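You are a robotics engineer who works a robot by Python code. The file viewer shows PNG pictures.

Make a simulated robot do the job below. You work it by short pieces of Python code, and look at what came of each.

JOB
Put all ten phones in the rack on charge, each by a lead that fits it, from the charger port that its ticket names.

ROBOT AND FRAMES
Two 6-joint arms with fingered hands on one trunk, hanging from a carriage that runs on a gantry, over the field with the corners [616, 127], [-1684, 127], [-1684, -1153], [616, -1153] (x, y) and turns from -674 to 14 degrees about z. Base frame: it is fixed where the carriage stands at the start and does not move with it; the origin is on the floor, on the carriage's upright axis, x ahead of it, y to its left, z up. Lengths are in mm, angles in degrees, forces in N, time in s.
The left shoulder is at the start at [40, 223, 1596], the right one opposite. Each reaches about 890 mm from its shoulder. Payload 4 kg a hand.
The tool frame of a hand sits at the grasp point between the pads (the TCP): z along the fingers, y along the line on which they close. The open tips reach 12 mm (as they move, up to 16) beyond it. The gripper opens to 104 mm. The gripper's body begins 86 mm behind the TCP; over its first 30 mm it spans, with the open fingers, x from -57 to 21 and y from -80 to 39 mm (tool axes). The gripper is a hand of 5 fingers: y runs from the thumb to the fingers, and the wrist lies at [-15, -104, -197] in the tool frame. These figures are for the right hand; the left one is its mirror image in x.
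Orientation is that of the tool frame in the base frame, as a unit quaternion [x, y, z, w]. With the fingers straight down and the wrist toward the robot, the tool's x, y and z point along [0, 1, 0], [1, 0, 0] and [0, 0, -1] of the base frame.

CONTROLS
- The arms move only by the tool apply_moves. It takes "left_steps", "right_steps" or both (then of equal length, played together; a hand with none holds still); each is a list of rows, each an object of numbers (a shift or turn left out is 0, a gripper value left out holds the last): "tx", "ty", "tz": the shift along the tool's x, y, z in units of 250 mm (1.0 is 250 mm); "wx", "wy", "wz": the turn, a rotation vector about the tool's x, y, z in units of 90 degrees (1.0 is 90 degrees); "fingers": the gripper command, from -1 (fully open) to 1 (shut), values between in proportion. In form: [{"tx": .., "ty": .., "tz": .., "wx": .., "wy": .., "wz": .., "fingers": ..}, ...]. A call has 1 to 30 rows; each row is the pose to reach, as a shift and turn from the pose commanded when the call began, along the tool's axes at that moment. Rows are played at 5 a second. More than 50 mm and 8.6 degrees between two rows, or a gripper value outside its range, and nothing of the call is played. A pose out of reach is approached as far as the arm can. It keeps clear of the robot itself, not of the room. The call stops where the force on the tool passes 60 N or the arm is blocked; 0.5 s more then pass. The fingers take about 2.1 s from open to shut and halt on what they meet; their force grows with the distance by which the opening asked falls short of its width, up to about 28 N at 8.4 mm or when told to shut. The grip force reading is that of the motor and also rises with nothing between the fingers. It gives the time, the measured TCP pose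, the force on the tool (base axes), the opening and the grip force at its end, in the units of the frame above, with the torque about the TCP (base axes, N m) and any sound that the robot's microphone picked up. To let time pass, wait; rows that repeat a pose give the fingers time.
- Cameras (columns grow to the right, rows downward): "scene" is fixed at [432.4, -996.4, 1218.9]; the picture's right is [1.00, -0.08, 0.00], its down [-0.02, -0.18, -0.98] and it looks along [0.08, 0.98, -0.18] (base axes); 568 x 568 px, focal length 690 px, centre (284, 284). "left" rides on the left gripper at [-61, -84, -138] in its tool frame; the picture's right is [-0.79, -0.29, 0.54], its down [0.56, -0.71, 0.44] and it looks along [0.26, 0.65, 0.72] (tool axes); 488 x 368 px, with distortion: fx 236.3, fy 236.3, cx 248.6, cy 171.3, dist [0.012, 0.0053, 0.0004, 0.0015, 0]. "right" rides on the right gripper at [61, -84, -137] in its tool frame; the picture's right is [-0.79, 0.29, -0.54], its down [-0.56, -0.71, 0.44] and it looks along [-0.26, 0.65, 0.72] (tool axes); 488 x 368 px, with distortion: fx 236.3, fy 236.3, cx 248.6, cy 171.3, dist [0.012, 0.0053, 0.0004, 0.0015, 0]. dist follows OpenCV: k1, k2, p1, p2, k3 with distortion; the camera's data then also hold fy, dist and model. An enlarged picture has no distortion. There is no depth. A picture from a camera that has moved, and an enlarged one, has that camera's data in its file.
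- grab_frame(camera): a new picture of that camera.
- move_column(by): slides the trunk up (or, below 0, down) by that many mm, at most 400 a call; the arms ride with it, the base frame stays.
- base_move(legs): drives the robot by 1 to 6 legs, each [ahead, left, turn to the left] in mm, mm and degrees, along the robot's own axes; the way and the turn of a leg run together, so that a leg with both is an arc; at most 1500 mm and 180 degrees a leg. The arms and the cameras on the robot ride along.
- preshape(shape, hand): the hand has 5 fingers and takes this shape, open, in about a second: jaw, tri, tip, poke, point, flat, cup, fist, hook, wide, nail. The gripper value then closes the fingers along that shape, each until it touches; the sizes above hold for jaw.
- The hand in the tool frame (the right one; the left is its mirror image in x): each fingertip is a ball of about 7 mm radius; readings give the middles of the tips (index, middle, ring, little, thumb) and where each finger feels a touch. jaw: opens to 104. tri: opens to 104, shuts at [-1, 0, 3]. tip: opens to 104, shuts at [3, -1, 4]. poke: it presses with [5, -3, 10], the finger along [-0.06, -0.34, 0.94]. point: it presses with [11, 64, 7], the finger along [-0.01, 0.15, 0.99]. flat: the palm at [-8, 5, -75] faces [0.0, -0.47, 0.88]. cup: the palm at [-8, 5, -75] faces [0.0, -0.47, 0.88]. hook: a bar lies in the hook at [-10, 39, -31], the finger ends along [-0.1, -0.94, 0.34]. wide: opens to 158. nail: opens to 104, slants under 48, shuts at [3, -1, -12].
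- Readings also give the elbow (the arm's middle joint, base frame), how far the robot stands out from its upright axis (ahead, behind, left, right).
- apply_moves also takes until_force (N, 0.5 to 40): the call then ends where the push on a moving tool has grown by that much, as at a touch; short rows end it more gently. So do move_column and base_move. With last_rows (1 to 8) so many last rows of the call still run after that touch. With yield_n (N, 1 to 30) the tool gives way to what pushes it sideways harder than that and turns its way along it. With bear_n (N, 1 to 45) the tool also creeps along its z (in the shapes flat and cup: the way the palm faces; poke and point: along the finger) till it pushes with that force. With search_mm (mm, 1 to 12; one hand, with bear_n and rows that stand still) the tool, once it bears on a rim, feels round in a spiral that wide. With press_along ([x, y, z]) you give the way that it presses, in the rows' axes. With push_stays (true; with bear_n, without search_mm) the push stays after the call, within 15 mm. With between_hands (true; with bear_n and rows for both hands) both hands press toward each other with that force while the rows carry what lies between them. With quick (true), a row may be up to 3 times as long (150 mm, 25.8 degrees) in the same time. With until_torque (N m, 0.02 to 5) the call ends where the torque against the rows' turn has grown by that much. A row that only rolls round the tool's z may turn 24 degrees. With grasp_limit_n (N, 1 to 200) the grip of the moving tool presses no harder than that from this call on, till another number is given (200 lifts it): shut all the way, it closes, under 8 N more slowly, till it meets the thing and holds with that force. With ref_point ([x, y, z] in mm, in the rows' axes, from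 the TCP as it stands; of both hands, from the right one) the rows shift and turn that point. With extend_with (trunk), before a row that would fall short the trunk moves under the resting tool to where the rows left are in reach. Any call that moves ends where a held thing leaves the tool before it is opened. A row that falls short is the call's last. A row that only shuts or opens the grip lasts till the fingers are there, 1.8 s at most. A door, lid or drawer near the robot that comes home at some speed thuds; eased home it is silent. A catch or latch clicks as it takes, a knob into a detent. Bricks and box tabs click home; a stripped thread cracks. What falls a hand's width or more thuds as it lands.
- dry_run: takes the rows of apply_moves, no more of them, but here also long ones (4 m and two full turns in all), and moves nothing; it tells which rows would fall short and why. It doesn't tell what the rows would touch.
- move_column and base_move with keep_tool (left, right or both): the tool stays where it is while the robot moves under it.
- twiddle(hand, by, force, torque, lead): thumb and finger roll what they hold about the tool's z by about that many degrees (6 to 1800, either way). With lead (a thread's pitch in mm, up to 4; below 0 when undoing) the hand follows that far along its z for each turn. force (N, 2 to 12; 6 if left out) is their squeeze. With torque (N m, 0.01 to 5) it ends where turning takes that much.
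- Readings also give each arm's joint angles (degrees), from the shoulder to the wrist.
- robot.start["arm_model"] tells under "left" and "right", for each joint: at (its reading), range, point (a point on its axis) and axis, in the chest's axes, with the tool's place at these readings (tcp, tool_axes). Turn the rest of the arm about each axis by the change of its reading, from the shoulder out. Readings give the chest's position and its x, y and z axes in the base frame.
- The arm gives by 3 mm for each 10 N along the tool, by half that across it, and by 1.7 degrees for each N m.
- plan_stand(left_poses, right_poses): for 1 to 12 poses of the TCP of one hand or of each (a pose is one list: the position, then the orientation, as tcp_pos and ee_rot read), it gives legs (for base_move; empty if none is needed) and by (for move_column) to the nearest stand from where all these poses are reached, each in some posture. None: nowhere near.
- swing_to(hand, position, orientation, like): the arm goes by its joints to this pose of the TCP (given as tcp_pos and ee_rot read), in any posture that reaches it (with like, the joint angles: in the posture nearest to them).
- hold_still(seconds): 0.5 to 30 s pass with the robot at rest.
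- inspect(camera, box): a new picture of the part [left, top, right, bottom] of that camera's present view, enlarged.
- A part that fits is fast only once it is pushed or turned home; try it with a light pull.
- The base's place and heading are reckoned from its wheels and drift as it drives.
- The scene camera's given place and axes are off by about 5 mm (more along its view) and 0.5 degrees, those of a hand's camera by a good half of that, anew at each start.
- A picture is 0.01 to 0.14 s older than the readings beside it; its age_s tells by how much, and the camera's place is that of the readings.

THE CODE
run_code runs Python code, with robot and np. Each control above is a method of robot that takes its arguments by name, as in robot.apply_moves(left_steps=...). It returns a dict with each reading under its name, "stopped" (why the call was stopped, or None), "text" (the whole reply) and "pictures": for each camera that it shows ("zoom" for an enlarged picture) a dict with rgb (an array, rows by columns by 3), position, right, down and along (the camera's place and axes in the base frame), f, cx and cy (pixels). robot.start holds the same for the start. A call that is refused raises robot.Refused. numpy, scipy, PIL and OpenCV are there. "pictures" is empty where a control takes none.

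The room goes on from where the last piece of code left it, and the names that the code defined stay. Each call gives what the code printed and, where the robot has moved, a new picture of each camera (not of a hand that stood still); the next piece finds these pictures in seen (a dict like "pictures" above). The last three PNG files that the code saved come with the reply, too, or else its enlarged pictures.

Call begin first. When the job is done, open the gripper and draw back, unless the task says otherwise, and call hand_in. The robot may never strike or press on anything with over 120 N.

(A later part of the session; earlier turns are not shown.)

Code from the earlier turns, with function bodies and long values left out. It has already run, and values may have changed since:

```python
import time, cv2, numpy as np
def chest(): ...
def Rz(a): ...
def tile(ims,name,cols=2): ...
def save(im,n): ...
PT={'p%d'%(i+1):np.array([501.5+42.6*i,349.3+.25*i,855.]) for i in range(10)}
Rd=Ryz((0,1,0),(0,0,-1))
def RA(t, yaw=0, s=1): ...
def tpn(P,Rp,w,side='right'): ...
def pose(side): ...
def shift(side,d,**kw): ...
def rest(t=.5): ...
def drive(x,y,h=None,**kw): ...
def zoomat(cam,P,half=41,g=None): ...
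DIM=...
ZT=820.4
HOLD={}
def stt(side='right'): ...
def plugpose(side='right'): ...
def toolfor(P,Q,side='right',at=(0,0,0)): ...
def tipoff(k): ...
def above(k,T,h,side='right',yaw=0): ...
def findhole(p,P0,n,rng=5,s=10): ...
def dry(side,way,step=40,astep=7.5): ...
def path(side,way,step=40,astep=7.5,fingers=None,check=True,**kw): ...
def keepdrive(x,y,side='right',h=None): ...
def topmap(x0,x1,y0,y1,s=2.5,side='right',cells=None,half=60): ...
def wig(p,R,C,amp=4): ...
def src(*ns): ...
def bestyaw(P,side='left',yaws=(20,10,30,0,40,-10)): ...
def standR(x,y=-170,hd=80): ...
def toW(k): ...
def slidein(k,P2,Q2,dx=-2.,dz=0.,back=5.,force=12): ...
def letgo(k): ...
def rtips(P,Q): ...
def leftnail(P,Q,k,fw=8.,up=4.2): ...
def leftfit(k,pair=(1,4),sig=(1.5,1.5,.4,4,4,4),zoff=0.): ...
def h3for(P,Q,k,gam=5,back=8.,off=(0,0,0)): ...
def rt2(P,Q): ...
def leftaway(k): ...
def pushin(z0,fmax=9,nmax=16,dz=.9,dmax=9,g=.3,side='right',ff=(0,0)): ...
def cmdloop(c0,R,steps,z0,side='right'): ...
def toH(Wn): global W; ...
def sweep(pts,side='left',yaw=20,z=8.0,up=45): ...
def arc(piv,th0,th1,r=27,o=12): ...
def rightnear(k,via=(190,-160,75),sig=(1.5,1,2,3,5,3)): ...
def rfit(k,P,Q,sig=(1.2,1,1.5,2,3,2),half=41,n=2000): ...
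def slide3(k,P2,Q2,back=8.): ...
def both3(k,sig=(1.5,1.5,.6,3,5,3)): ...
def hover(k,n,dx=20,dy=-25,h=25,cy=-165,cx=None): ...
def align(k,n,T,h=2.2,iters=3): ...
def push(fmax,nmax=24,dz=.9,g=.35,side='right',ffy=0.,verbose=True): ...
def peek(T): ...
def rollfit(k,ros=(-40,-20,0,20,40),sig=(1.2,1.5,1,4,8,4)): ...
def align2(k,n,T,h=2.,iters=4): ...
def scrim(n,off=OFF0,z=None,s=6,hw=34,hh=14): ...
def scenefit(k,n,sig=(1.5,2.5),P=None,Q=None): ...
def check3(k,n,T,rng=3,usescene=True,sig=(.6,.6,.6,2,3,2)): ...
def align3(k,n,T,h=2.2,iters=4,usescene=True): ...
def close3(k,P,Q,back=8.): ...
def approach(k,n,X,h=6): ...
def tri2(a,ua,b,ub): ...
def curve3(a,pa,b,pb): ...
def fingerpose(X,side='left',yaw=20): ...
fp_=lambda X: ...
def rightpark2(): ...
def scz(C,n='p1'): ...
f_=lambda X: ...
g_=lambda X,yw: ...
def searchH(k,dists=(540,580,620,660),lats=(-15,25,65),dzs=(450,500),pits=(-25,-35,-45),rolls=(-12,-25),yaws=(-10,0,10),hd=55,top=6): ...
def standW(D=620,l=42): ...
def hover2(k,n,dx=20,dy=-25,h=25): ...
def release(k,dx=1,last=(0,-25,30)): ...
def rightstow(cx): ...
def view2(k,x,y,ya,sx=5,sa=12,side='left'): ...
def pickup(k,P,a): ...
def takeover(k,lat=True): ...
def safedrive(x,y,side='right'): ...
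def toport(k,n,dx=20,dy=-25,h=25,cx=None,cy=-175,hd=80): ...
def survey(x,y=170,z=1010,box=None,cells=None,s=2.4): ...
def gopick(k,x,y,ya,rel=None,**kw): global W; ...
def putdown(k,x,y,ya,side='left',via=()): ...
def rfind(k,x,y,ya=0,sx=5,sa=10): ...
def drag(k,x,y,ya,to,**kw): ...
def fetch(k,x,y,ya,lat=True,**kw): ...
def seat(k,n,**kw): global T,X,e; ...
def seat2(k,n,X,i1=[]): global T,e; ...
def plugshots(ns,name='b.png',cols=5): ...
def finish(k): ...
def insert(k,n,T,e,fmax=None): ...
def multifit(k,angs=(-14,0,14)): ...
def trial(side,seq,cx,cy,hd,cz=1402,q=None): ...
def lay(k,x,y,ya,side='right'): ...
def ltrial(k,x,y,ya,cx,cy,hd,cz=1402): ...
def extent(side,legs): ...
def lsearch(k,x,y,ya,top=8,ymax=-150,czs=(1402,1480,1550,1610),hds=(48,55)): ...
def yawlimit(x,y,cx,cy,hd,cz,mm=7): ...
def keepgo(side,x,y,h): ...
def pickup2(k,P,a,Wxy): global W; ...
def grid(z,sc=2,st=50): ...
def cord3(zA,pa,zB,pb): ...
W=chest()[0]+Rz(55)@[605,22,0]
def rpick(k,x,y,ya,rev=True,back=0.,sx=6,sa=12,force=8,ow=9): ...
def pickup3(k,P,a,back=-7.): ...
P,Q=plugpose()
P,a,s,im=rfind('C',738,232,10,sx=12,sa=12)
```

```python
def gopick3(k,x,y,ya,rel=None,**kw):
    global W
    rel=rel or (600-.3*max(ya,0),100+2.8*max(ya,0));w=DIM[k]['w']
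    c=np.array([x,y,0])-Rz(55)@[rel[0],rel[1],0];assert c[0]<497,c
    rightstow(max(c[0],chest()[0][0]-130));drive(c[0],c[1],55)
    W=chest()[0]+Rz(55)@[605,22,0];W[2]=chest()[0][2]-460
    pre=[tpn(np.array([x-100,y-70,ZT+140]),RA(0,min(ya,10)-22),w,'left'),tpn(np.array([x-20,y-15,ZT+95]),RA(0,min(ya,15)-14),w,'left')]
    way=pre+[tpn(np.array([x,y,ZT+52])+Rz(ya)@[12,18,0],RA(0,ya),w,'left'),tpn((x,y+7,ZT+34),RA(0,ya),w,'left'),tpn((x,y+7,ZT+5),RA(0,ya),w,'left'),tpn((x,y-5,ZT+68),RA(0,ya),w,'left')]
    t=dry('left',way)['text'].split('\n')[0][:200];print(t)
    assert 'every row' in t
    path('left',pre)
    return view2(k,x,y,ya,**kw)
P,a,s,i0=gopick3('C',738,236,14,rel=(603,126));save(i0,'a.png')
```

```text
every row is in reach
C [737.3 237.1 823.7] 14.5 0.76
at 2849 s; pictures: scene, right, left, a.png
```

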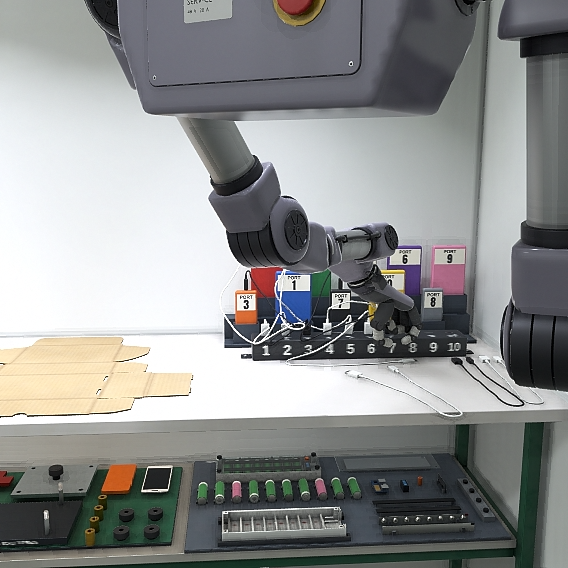

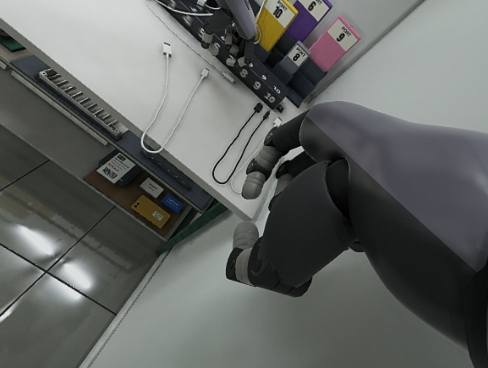

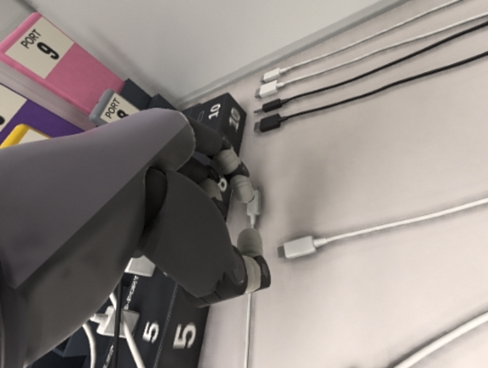

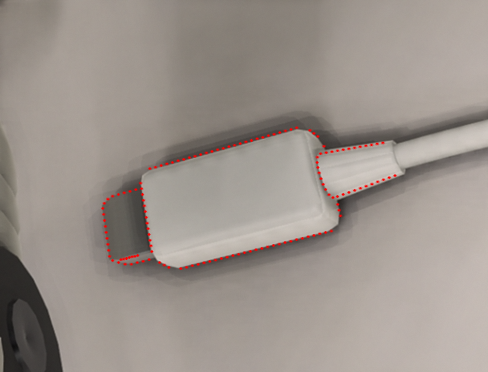

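```python
s,i1=pickup3('C',P,a)
ims=takeover('C',True);tile([i1]+ims,'a.png',2)
```

```text
F [0.1, 0.3, -0.4] w 19.5 gf 0.0 touch ----t tipz [828.5, 827.7]
F [-0.9, 1.0, 3.0] w 8.3 gf 5.3 touch i---t tipz [826.7, 828.0]
F [0.0, 0.0, 0.4] w 7.1 gf 8.7 touch i---t tipz [842.3, 843.0]
F [0.5, 0.7, -0.1] w 6.7 gf 9.0 touch i---t tipz [946.1, 936.8]
fit 0.42 moved [-0.13 -1.32 -1.06 -0.43  0.47 -0.88] sd [0.3 0.3 0.6 0.5 1.1 0.3] tips in plug [12.   7.8  5. ] [-11.5   8.4   4.6]
R 0.60 [-0.1   0.79 -0.26  1.96 -1.71  0.62] rtips [[43.2, -22.0, 15.9], [37.1, -22.8, -16.2]]
R 0.69 [ 0.06  0.63  0.25 -0.44 -1.26 -1.37] rtips [[3.0, -8.9, 16.3], [-2.9, -8.6, -15.8]]
F [-0.9, -0.6, -0.4] w 1.2 gf 12.8 touch i---t tipz [949.4, 936.0]
[[-0.0, -7.3, 7.4], [1.0, -8.0, -10.3]]
L 0.56 [ 1.34 -0.75 -0.29 -1.47 -6.52  2.14] R 0.64 [ 0.3   0.07  1.13  0.63 -0.31 -1.77] rtips [[-1.4, -8.0, 7.5], [-0.3, -8.8, -10.0]]
at 2874 s; pictures: scene, right, left, a.png
```

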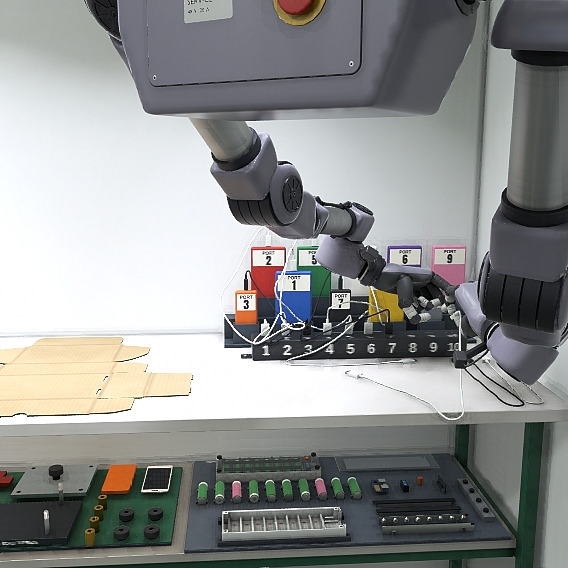

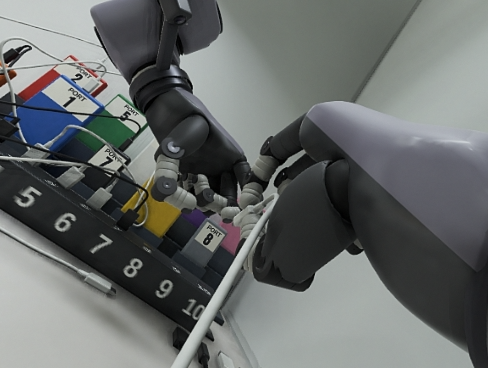

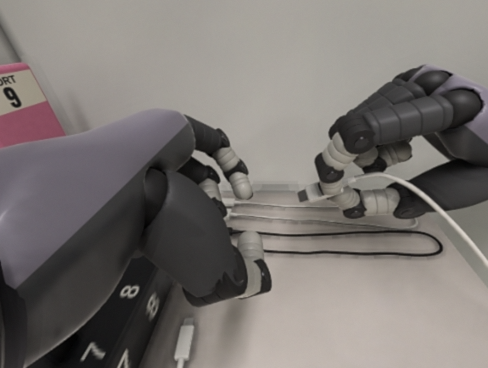

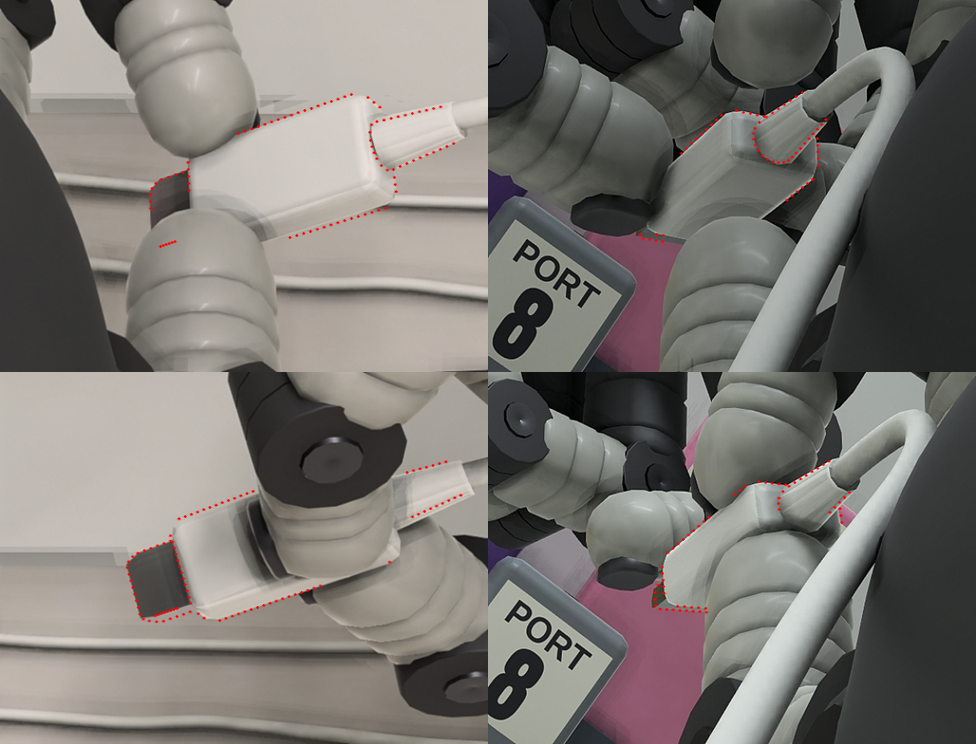

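```python
print(PT['f10'])
X,s,i1=toport('C','f10')
tile(i1,'a.png',2)
```

```text
[766.  430.7 979.3]
F [-0.1, 1.5, 0.0] w 0.8 gf 12.7 touch i---t tipz [1030.7, 1030.8]
fit 0.73 moved [ 0.26  0.18 -0.26  0.3  -1.63 -0.3 ] sd [0.3 0.5 0.3 0.3 1.5 0.4] tips in plug [-1.4 -8.1  7.8] [-0.8 -8.3 -9.2]
[766.15 431.5  979.3 ] 0.93 [0.15 0.8  0.  ] [27.5, -2.2, 0.0, 85.2, -7.6, -73.4, 16.6]
at 2896 s; pictures: scene, right, left, a.png
```

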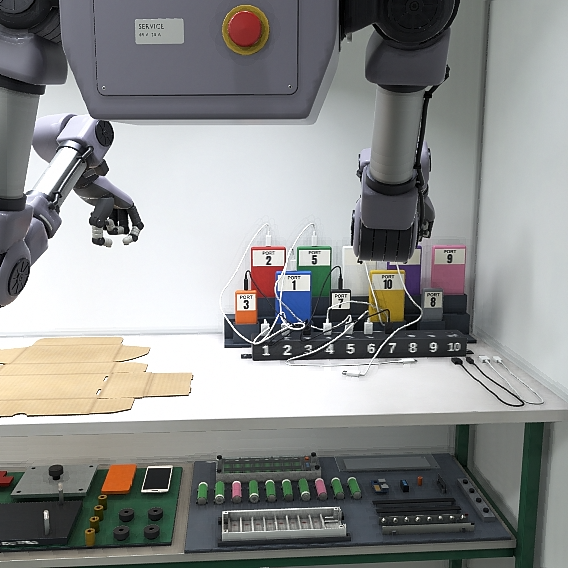

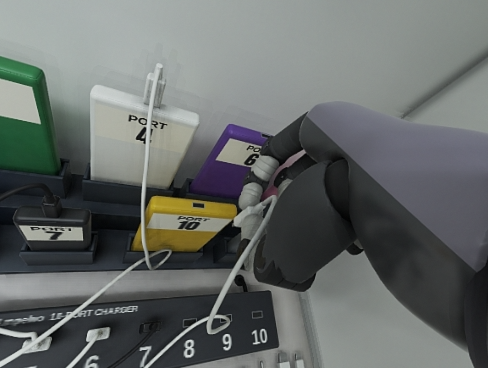

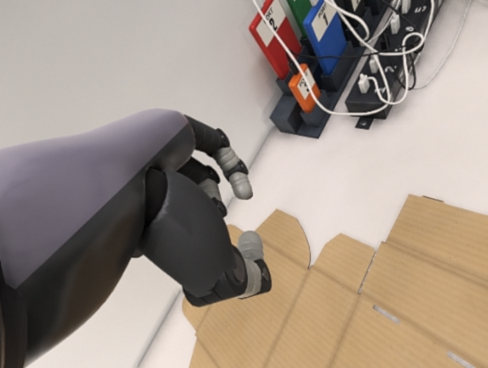

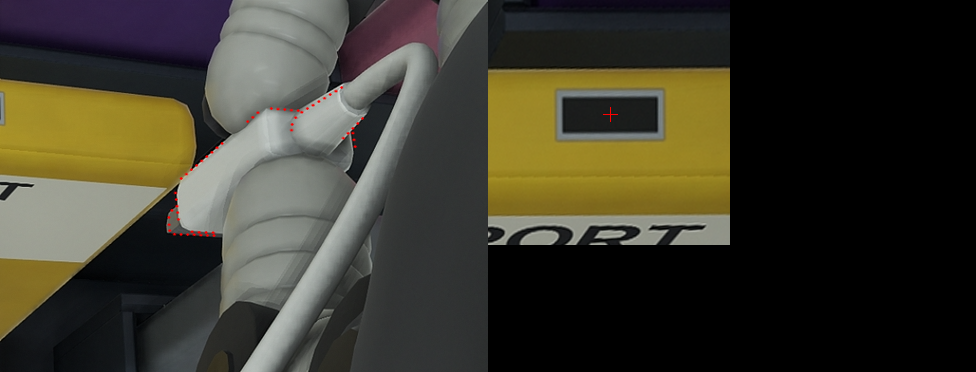

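```python
cp=chest()[0];keepdrive(cp[0]-10,cp[1]-45)
X,s,im2=findhole(zoomat('right',X),X,'f10');print(X,s)
T,e,ims=approach('C','f10',X,h=8);tile(ims,'a.png',2)
```

```text
[766.1 430.9 979.3] 0.9357714056968689
scene 0.56 dx -0.1 h 7.0 est h 7.2 tilt y 2.1
  hand: plug 0.71 rim 0.81 vis 0.79 T-PT [-0.2 -0.4  0.2] e [-0.1  0.9  7. ] tilt [0.2 0.2 3.4]
scene 0.66 dx -0.4 h 2.9 est h 2.6 tilt y -0.4
  hand: plug 0.71 rim 0.63 vis 0.53 T-PT [ 0.2 -0.1 -0.2] e [-0.7 -0.7  2.9] tilt [-0.3  0.6  0.6]
scene 0.65 dx -0.1 h 2.9 est h 2.2 tilt y -1.4
  hand: plug 0.71 rim 0.65 vis 0.54 T-PT [ 0.3 -0.4 -0.7] e [-0.1  0.5  2.9] tilt [ 0.3 -0.6 -0.2]
at 2904 s; pictures: scene, right, left, a.png
```

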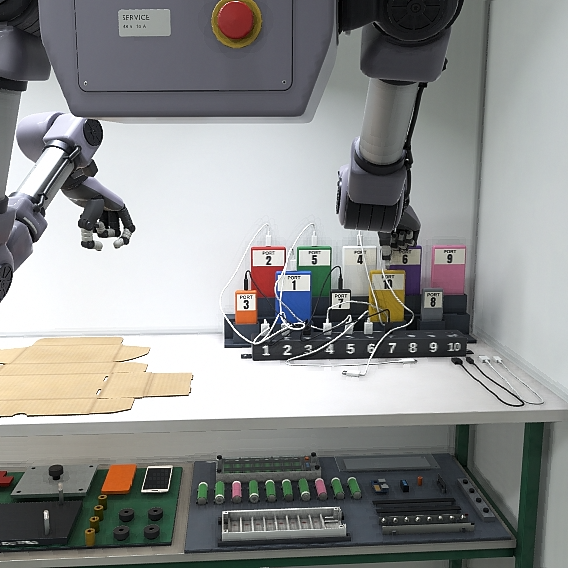

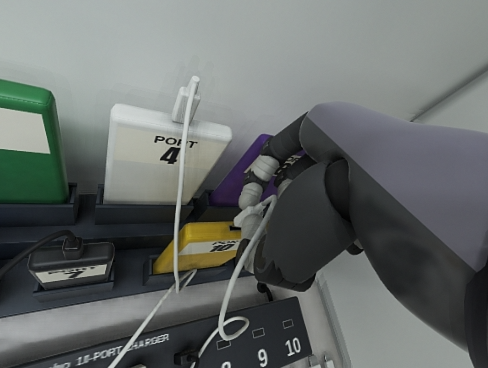

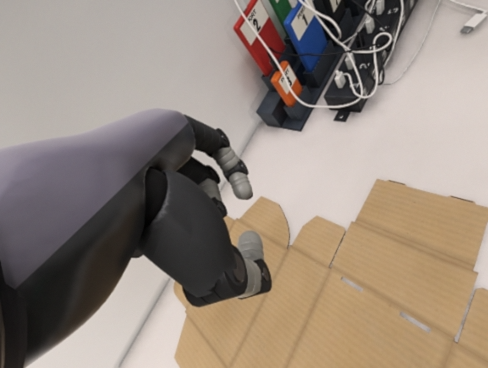

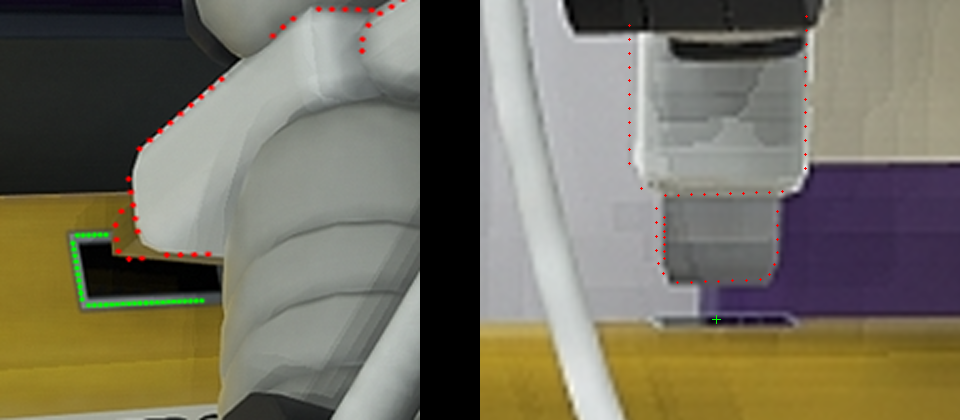

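```python
def turnhold(a):
    p,R=pose('right');P,Q=plugpose();HOLD['right']=(R.T@(P-p),R.T@Rz(a)@Q)
turnhold(-4)
path('right',[above('C',T,2.5)],step=2,until_force=3);rest()
T,e,tl,ims=check3('C','f10',T,sig=(.5,.5,.5,1.5,.5,1.5));tile(ims,'a.png',2)
```

```text
scene 0.62 dx 0.5 h 2.9 est h 1.9 tilt y -0.7
  hand: plug 0.74 rim 0.68 vis 0.57 T-PT [-0.  -0.4 -1. ] e [0.3 0.1 2.9] tilt [-0.2 -0.1  0. ]
at 2905 s; pictures: scene, right, a.png
```

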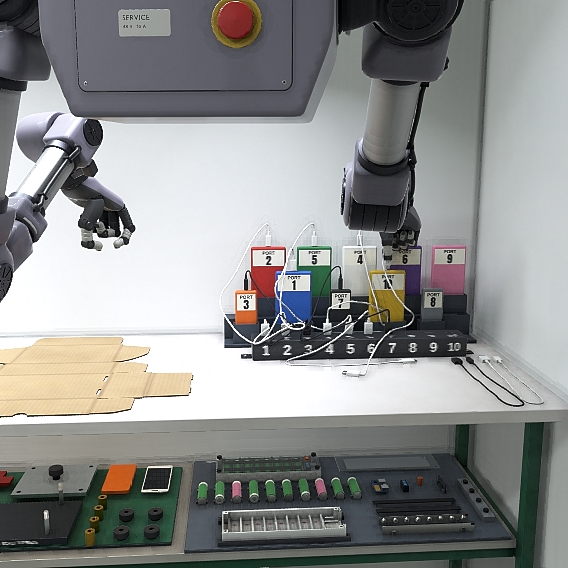

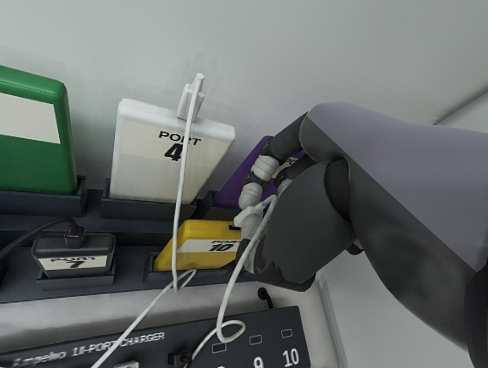

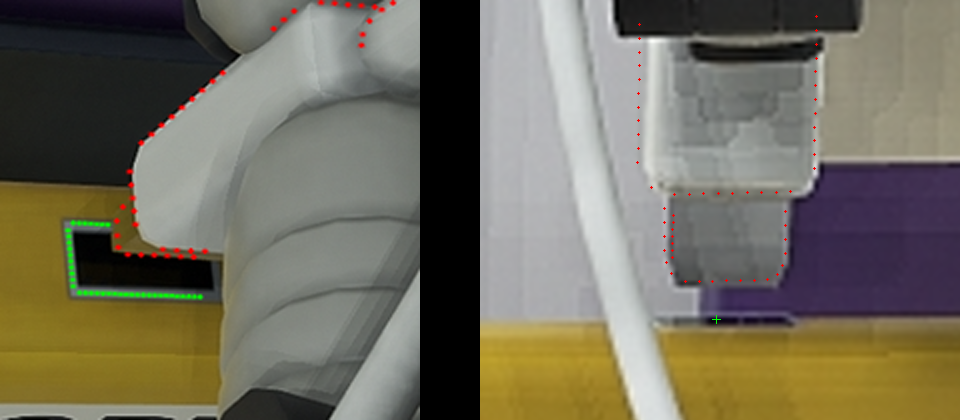

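```python
ok,i2=insert('C','f10',T,e);tile(i2,'a.png',2);print(ok)
```

```text
scene 0.59 dx 0.9 h -1.9 est h -9.6 tilt y 0.2
   >> heard: snap
0.9/-0.7:(-2,-1,9.3) 1.8/-0.3:(-1,-0,11.1) 2.7/2.4:(-1,-0,11.5) 3.6/3.0:(-2,-0,10.5) 4.5/5.7:(0,-0,8.2) | lat [-1.2 -0.1] gf 12.7
True
at 2921 s; pictures: scene, right, a.png
```

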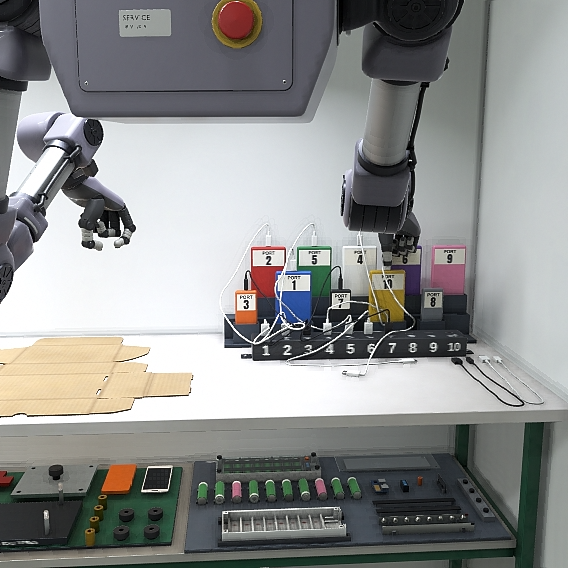

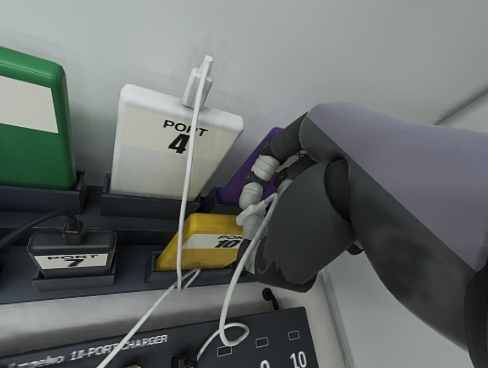

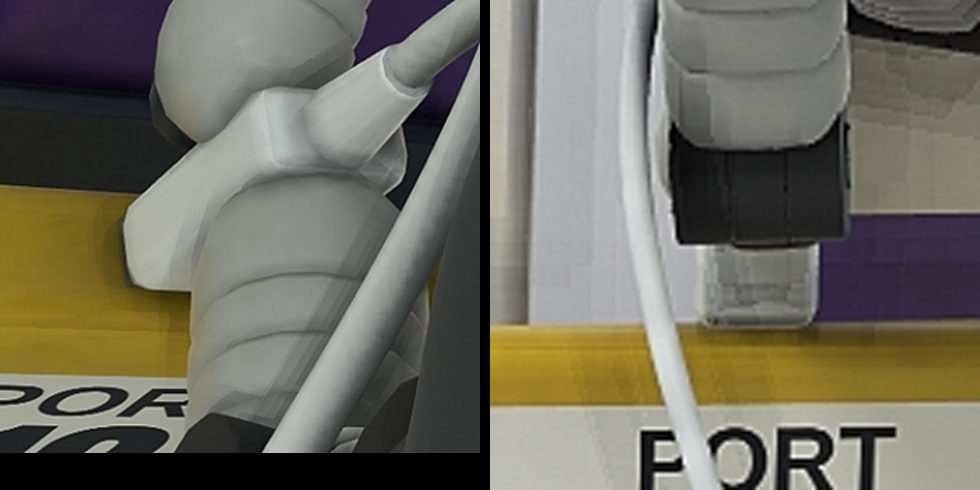

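```python
release('C',dx=1,last=(15,-15,35))
r=shift('right',[20,-90,10],step=10,until_force=3);print(r['stopped'])
path('right',[(np.array([820,200,1030.]),Rd),(np.array([800,130,1000.]),Rd)]);rest()
im=topmap(540,920,15,345,2.4,'right',half=70)
z1=zoomat('right',np.array([780,350,900.]),100);z2=zoomat('scene',np.array([760,330,900.]),110)
save(im,'a.png');tile([z1['rgb'],z2['rgb']],'b.png',2)
```

```text
F [0.6, 0.0, 4.3] w 2.6 gf 13.2 touch i---t tipz [993.6, 994.1]
F [0.6, -0.4, -0.1] w 14.4 gf 0.0 touch None tipz [1047.6, 1047.0]
None
at 2936 s; pictures: scene, right, a.png, b.png
```

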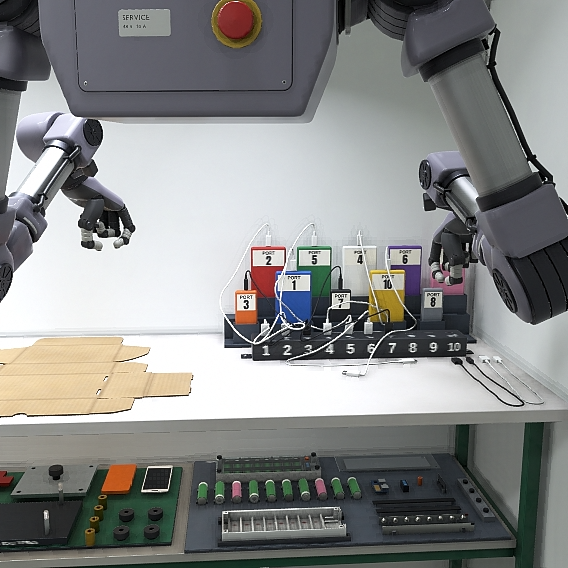

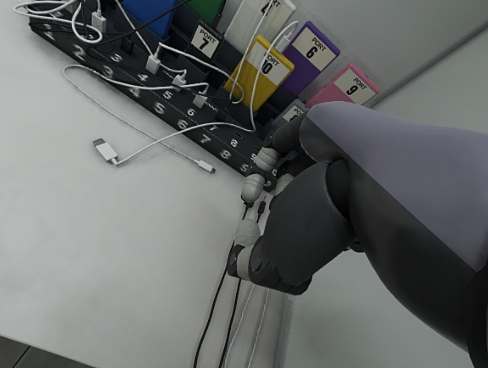

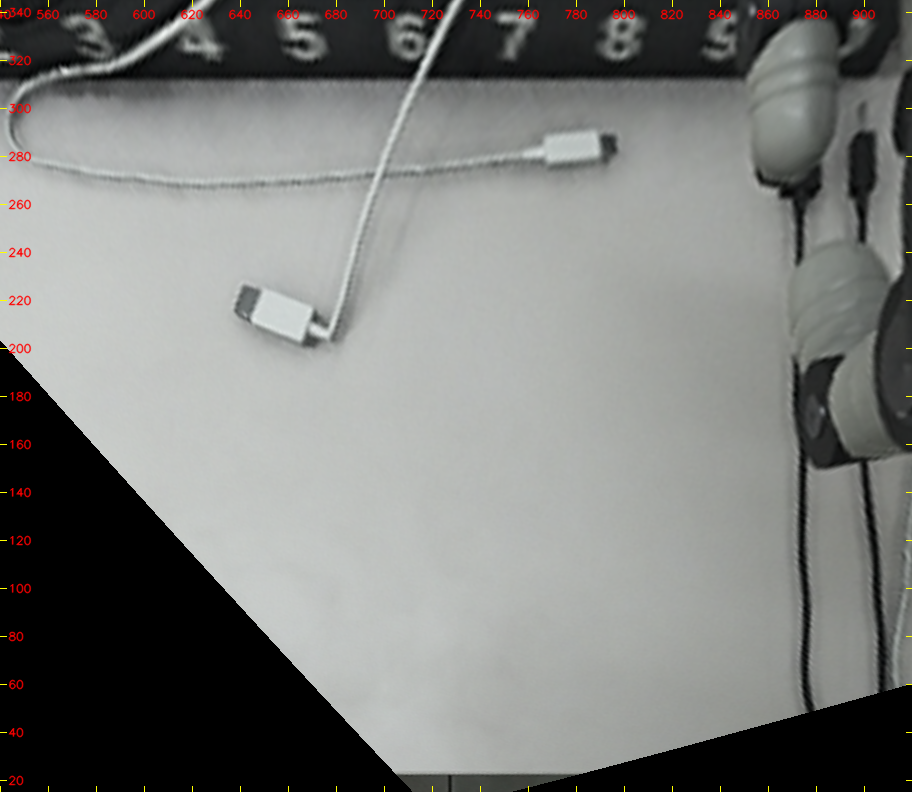

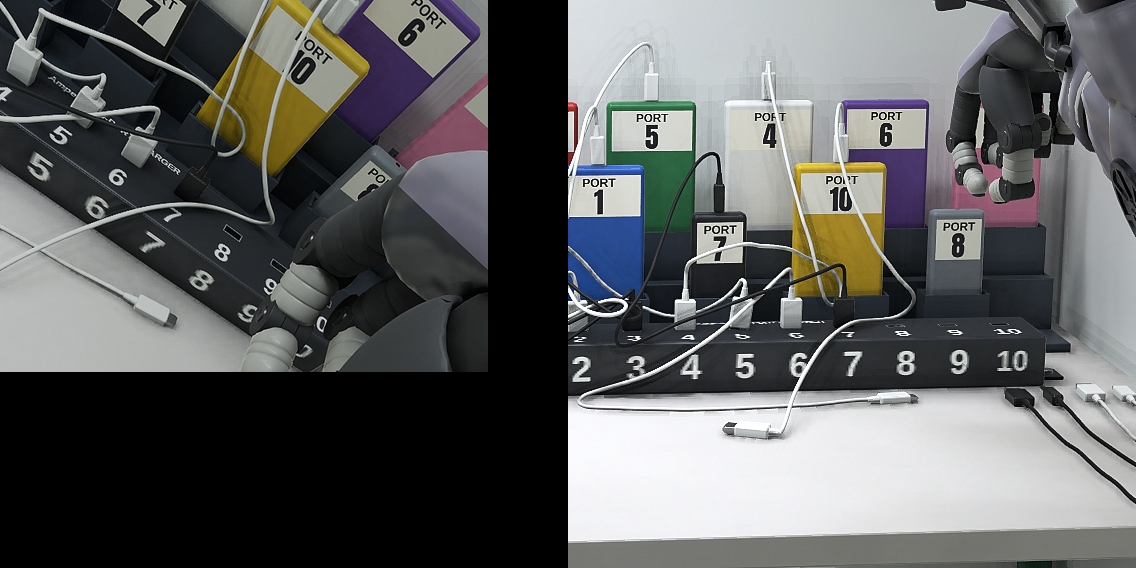

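```python
w=16
def rs(seq,hds=(50,65,80,95),cxs=range(120,500,60),cys=(-190,-260,-330)):
    out=[]
    for hd in hds:
        for cx in cxs:
            for cy in cys:
                t,q=trial('right',seq,cx,cy,hd,q=np.array([10.,10,0,85,5,-55,10]))
                if max(a[0] for a in t)<1 and max(a[2] for a in t)<930: out.append((min(a[1] for a in t),hd,cx,cy))
    out.sort(reverse=True);return out[:5]
hp=lambda x,y,ya,z=7:tpn((x,y,ZT+z),RA(0,ya),w,'right')
print(rs([hp(657,213,72),hp(680,160,130,30),hp(715,125,170,30),hp(720,120,200)]))
print(rs([hp(720,120,60,50),hp(720,120,20),hp(760,130,70,30),hp(780,160,120,30)]))
print(rs([hp(720,120,60,50),hp(720,120,20),hp(760,130,70,30),hp(780,160,120,30),hp(760,200,178)]))
```

```text
[(32, 95, 300, -190), (29, 95, 240, -190), (25, 95, 360, -260), (24, 95, 360, -190), (24, 95, 300, -260)]
[(40, 95, 240, -330), (39, 95, 240, -260), (39, 95, 180, -260), (38, 95, 180, -330), (38, 80, 180, -190)]
[(33, 95, 300, -260), (29, 95, 300, -190), (26, 95, 240, -190), (25, 95, 360, -260), (24, 95, 360, -190)]
at 2936 s; pictures: none, as the robot has not moved
```

```python
path('right',[(np.array([790,130,960.]),Rd)])
keepgo('right',320,-230,95)
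im=rpick('A',657,213,72,rev=False,back=-2,force=10)
P,Q=plugpose('right')
path('right',[toolfor(P+[0,-5,10],Q,'right'),toolfor(np.array([675,160,ZT+32]),Rz(125),'right'),toolfor(np.array([710,130,ZT+32]),Rz(170),'right'),toolfor(np.array([725,125,ZT+25]),Rz(203),'right')],step=15,astep=6);rest();stt('right')
lay('A',725,125,203)
path('right',[(np.array([760,120,930.]),RA(0,140)),(np.array([770,130,990.]),Rd)]);rest()
i2=topmap(540,920,15,345,2.4,'right',half=70);save(im,'b.png');save(i2,'a.png')
```

```text
Traceback (most recent call last):
  File "code310", line 2, in <module>
    keepgo('right',320,-230,95)
    ~~~~~~^^^^^^^^^^^^^^^^^^^^^
  File "code260", line 5, in keepgo
    if e>2 or m<4 or P[:,0].max()>945: raise RuntimeError('keepgo %s %s'%(q,e))
                                       ^^^^^^^^^^^^^^^^^^^^^^^^^^^^^^^^^^^^^^^^
RuntimeError: keepgo [-55.4   81.48   0.   115.49  -3.88 -24.89  85.5 ] 10.224559591031635
at 2937 s; pictures: scene, right
```

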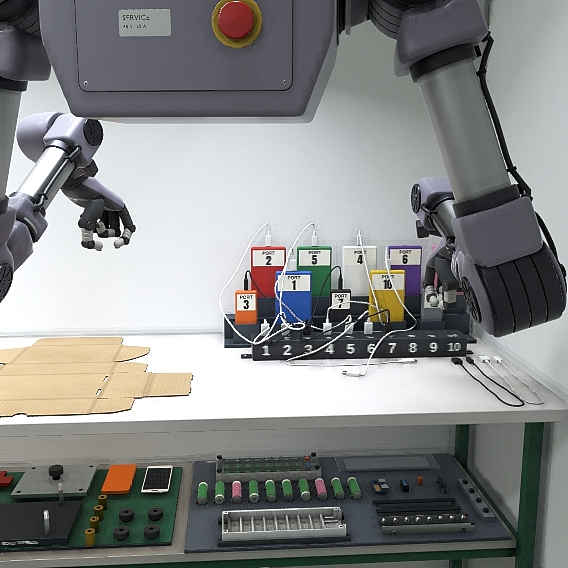

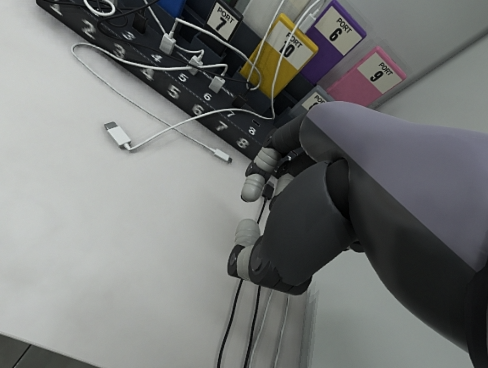

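```python
drive(320,-230,95)
im=rpick('A',657,213,72,rev=False,back=-2,force=10)
P,Q=plugpose('right')
path('right',[toolfor(P+[0,-5,10],Q,'right'),toolfor(np.array([675,160,ZT+32]),Rz(125),'right'),toolfor(np.array([710,130,ZT+32]),Rz(170),'right'),toolfor(np.array([725,125,ZT+25]),Rz(203),'right')],step=15,astep=6);rest();stt('right')
lay('A',725,125,203)
path('right',[(np.array([730,120,910.]),RA(0,150)),(np.array([720,140,950.]),RA(0,95))]);rest()
i2=topmap(540,920,15,345,2.4,'right',half=70);save(im,'b.png');save(i2,'a.png')
```

```text
A [656.8 213.  824.5] 67.0 0.69
F [-0.9, -0.1, 0.5] w 24.4 gf 0.1 touch ----t tipz [828.1, 827.6]
F [-1.4, -1.1, 3.5] w 12.4 gf 5.2 touch i---t tipz [828.0, 828.8]
F [0.0, -0.2, 0.1] w 9.8 gf 9.9 touch i---t tipz [841.6, 842.6]
F [0.3, 0.0, 0.1] w 9.9 gf 10.1 touch i---t tipz [847.7, 848.3]
F [-0.3, 1.0, -0.3] w 10.0 gf 10.4 touch i---t tipz [826.6, 827.1]
at 2967 s; pictures: scene, right, left, b.png, a.png
```

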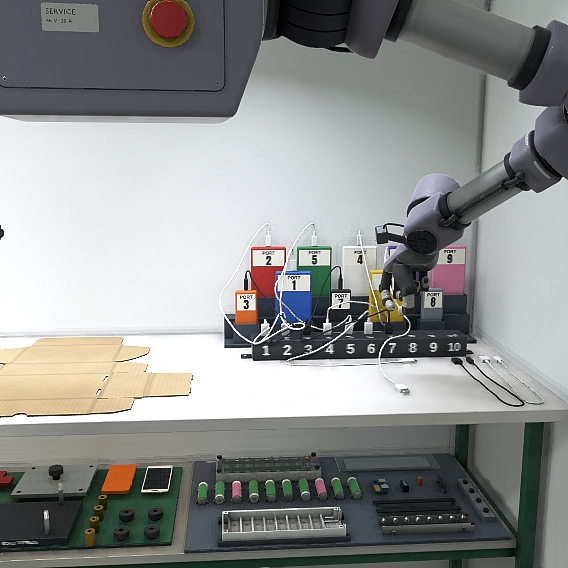

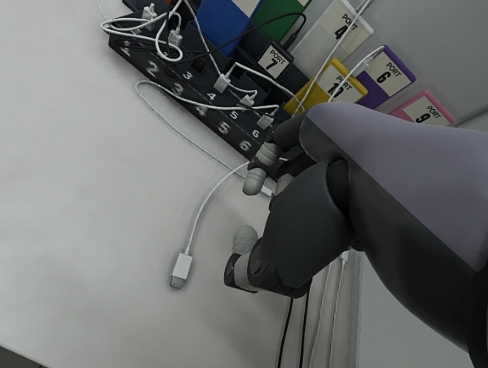

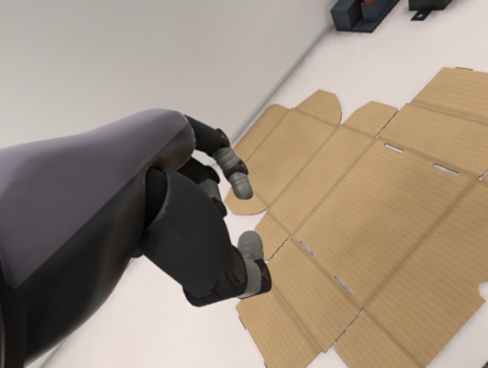

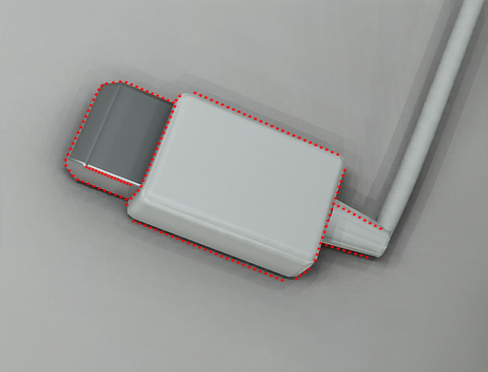

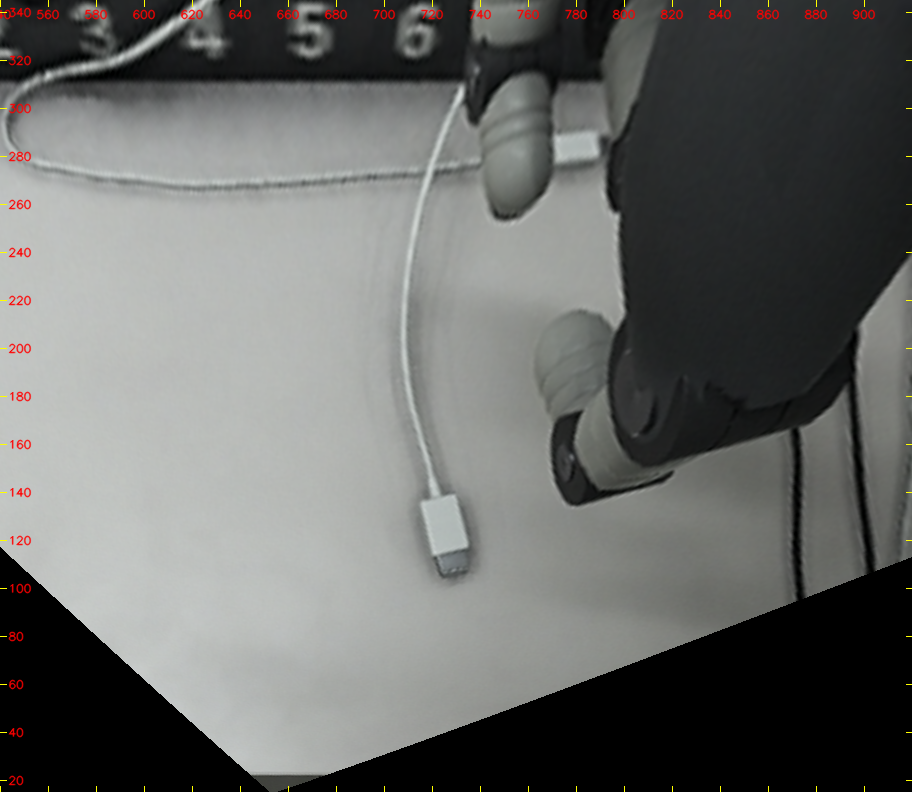

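```python
path('right',[(np.array([715,130,910.]),RA(0,50))])
im=rpick('A',725,126,195-360,rev=True,back=2,force=10)
P,Q=plugpose('right')
path('right',[toolfor(P+[3,0,10],Q,'right'),toolfor(np.array([755,130,ZT+32]),Rz(70),'right'),toolfor(np.array([772,160,ZT+32]),Rz(125),'right'),toolfor(np.array([750,198,ZT+25]),Rz(185),'right')],step=15,astep=6);rest();stt('right')
lay('A',750,198,185)
path('right',[(np.array([750,140,910.]),RA(0,150)),(np.array([745,130,950.]),RA(0,95))]);rest()
i2=topmap(540,920,15,345,2.4,'right',half=70);save(im,'b.png');save(i2,'a.png')
```

```text
A [725.2 126.2 824.5] -166.0 0.7
F [0.9, -0.3, 1.0] w 25.1 gf 0.0 touch ----t tipz [829.1, 828.5]
F [-0.6, -0.4, 3.1] w 11.4 gf 4.8 touch i---t tipz [825.8, 828.2]
F [0.3, 0.4, -0.2] w 9.5 gf 10.4 touch i---t tipz [840.8, 841.8]
F [0.6, 0.5, -0.5] w 8.1 gf 10.4 touch i---t tipz [847.5, 848.9]
F [0.1, 0.0, 0.2] w 8.1 gf 10.1 touch i---t tipz [828.7, 830.1]
Traceback (most recent call last):
  File "code312", line 6, in <module>
    path('right',[(np.array([750,140,910.]),RA(0,150)),(np.array([745,130,950.]),RA(0,95))]);rest()
    ~~~~^^^^^^^^^^^^^^^^^^^^^^^^^^^^^^^^^^^^^^^^^^^^^^^^^^^^^^^^^^^^^^^^^^^^^^^^^^^^^^^^^^^^
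  File "code61", line 6, in path
    if 'every row is in reach' not in r['text']: raise RuntimeError('dry: '+r['text'].split('\n')[0][:200])
                                                 ^^^^^^^^^^^^^^^^^^^^^^^^^^^^^^^^^^^^^^^^^^^^^^^^^^^^^^^^^^
RuntimeError: dry: right hand would fall short: row 9, 10, 11 (row 9: the arm can't take that pose from this posture; short by 7.0 mm and 8.0 degrees; the last pose is in reach with the trunk moved by 50.0 mm; with exte
at 2993 s; pictures: scene, right, 3857_zoom.png
```

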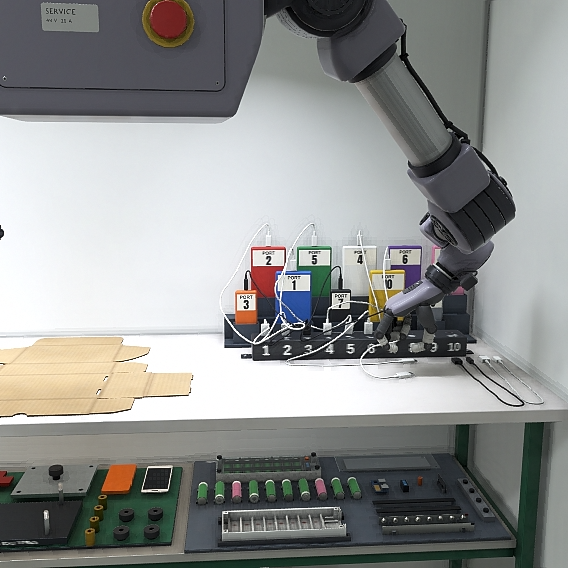

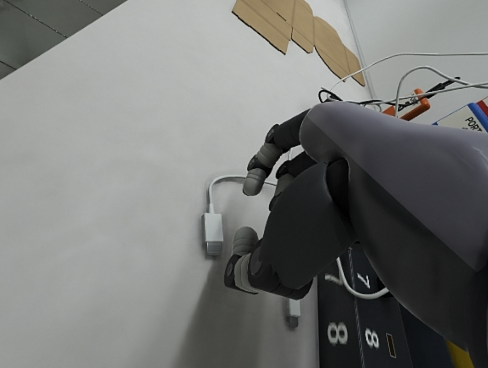

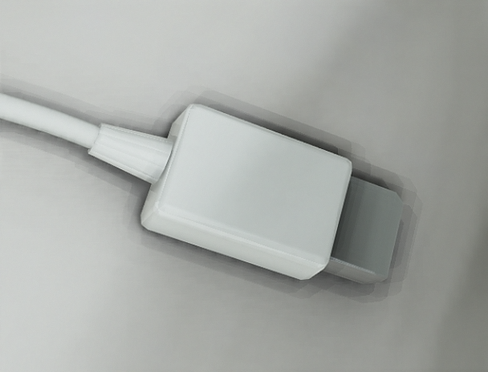

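```python
i2=topmap(640,840,130,300,4,'right',half=70);save(i2,'a.png')
path('right',[(np.array([720,160,910.]),RA(0,150)),(np.array([690,150,950.]),RA(0,100))])
drive(320,-240,80);rightstow(400)
```

```text
at 3002 s; pictures: scene, right, left, a.png
```

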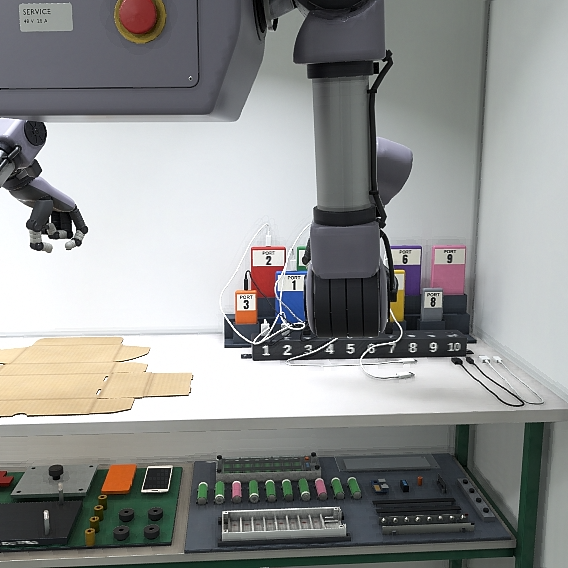

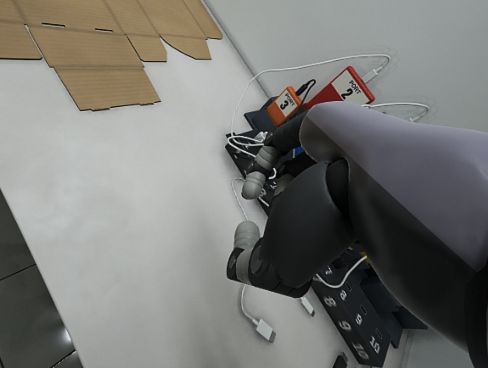

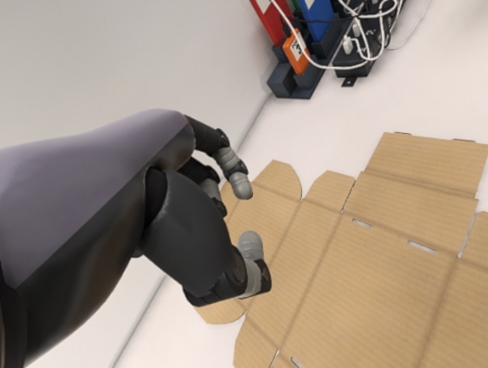

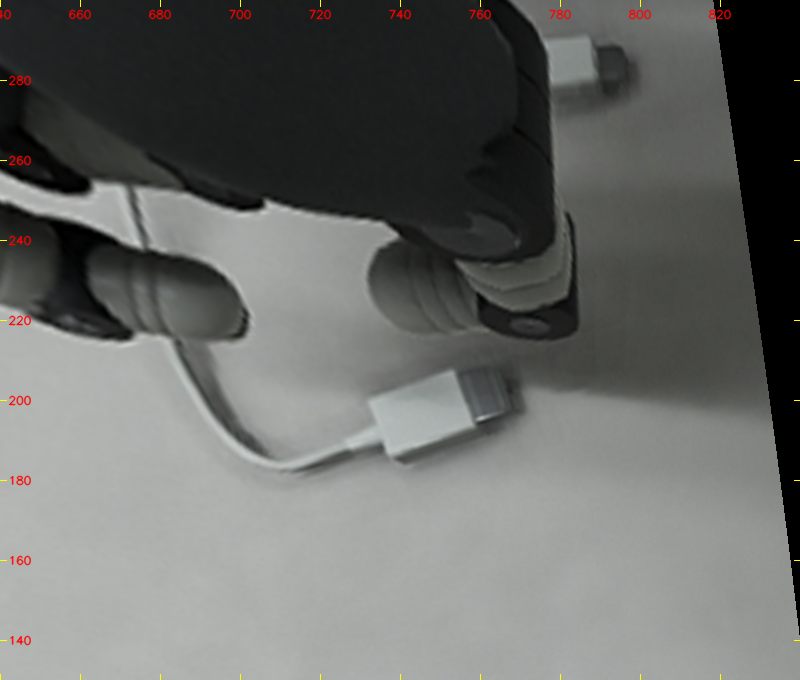

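```python
L=lsearch('A',748,197,-70,top=6,ymax=-180,czs=(1402,),hds=(15,25,35))
for o in L: print(o)
def golow(k,x,y,ya,cx,cy,hd,**kw):
    w=DIM[k]['w'];legs=[(cx,min(cy,-240),hd),(cx,cy,hd)];ex=extent('right',legs);print(ex,extent('left',legs));assert ex[0]<915
    for g in legs: drive(*g)
    pre=[tpn(np.array([x-75,y-45,ZT+150]),RA(0,(ya+hd-25)/2),w,'left'),tpn(np.array([x-15,y-17,ZT+110]),RA(0,ya+12),w,'left')]
    way=pre+[tpn(np.array([x,y,ZT+52])+Rz(ya)@[12,18,0],RA(0,ya),w,'left'),tpn((x,y,ZT+5),RA(0,ya),w,'left'),tpn((x,y-5,ZT+60),RA(0,ya),w,'left')]
    t=dry('left',way)['text'].split('\n')[0][:200];print(t);assert 'every row' in t
    path('left',pre);return view2(k,x,y,ya,**kw)
```

```text
(18.2, 25, 25, 370, -280, 1402, 300, [33.0, 12.0, 0.0, 58.0, 49.0, -90.0, -88.0])
(18.2, 24, 25, 330, -230, 1402, 300, [34.0, 5.0, 0.0, 57.0, 43.0, -88.0, -85.0])
(18.2, 23, 25, 490, -280, 1402, 300, [11.0, 24.0, 0.0, 86.0, 63.0, -92.0, -81.0])
(18.2, 23, 25, 370, -230, 1402, 300, [26.0, 8.0, 0.0, 70.0, 46.0, -92.0, -82.0])
(18.2, 22, 25, 490, -230, 1402, 300, [6.0, 20.0, 0.0, 95.0, 58.0, -93.0, -76.0])
(18.2, 22, 25, 490, -330, 1402, 300, [17.0, 27.0, 0.0, 75.0, 65.0, -93.0, -87.0])
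at 3002 s; pictures: none, as the robot has not moved
```

```python
P,a,s,im=golow('A',748,197,-70,370,-260,25);save(im,'a.png')
```

```text
[830. 129.] [637. 251.]
every row is in reach
A [747.1 197.6 824.5] -70.8 0.63
at 3010 s; pictures: scene, right, left, a.png
```

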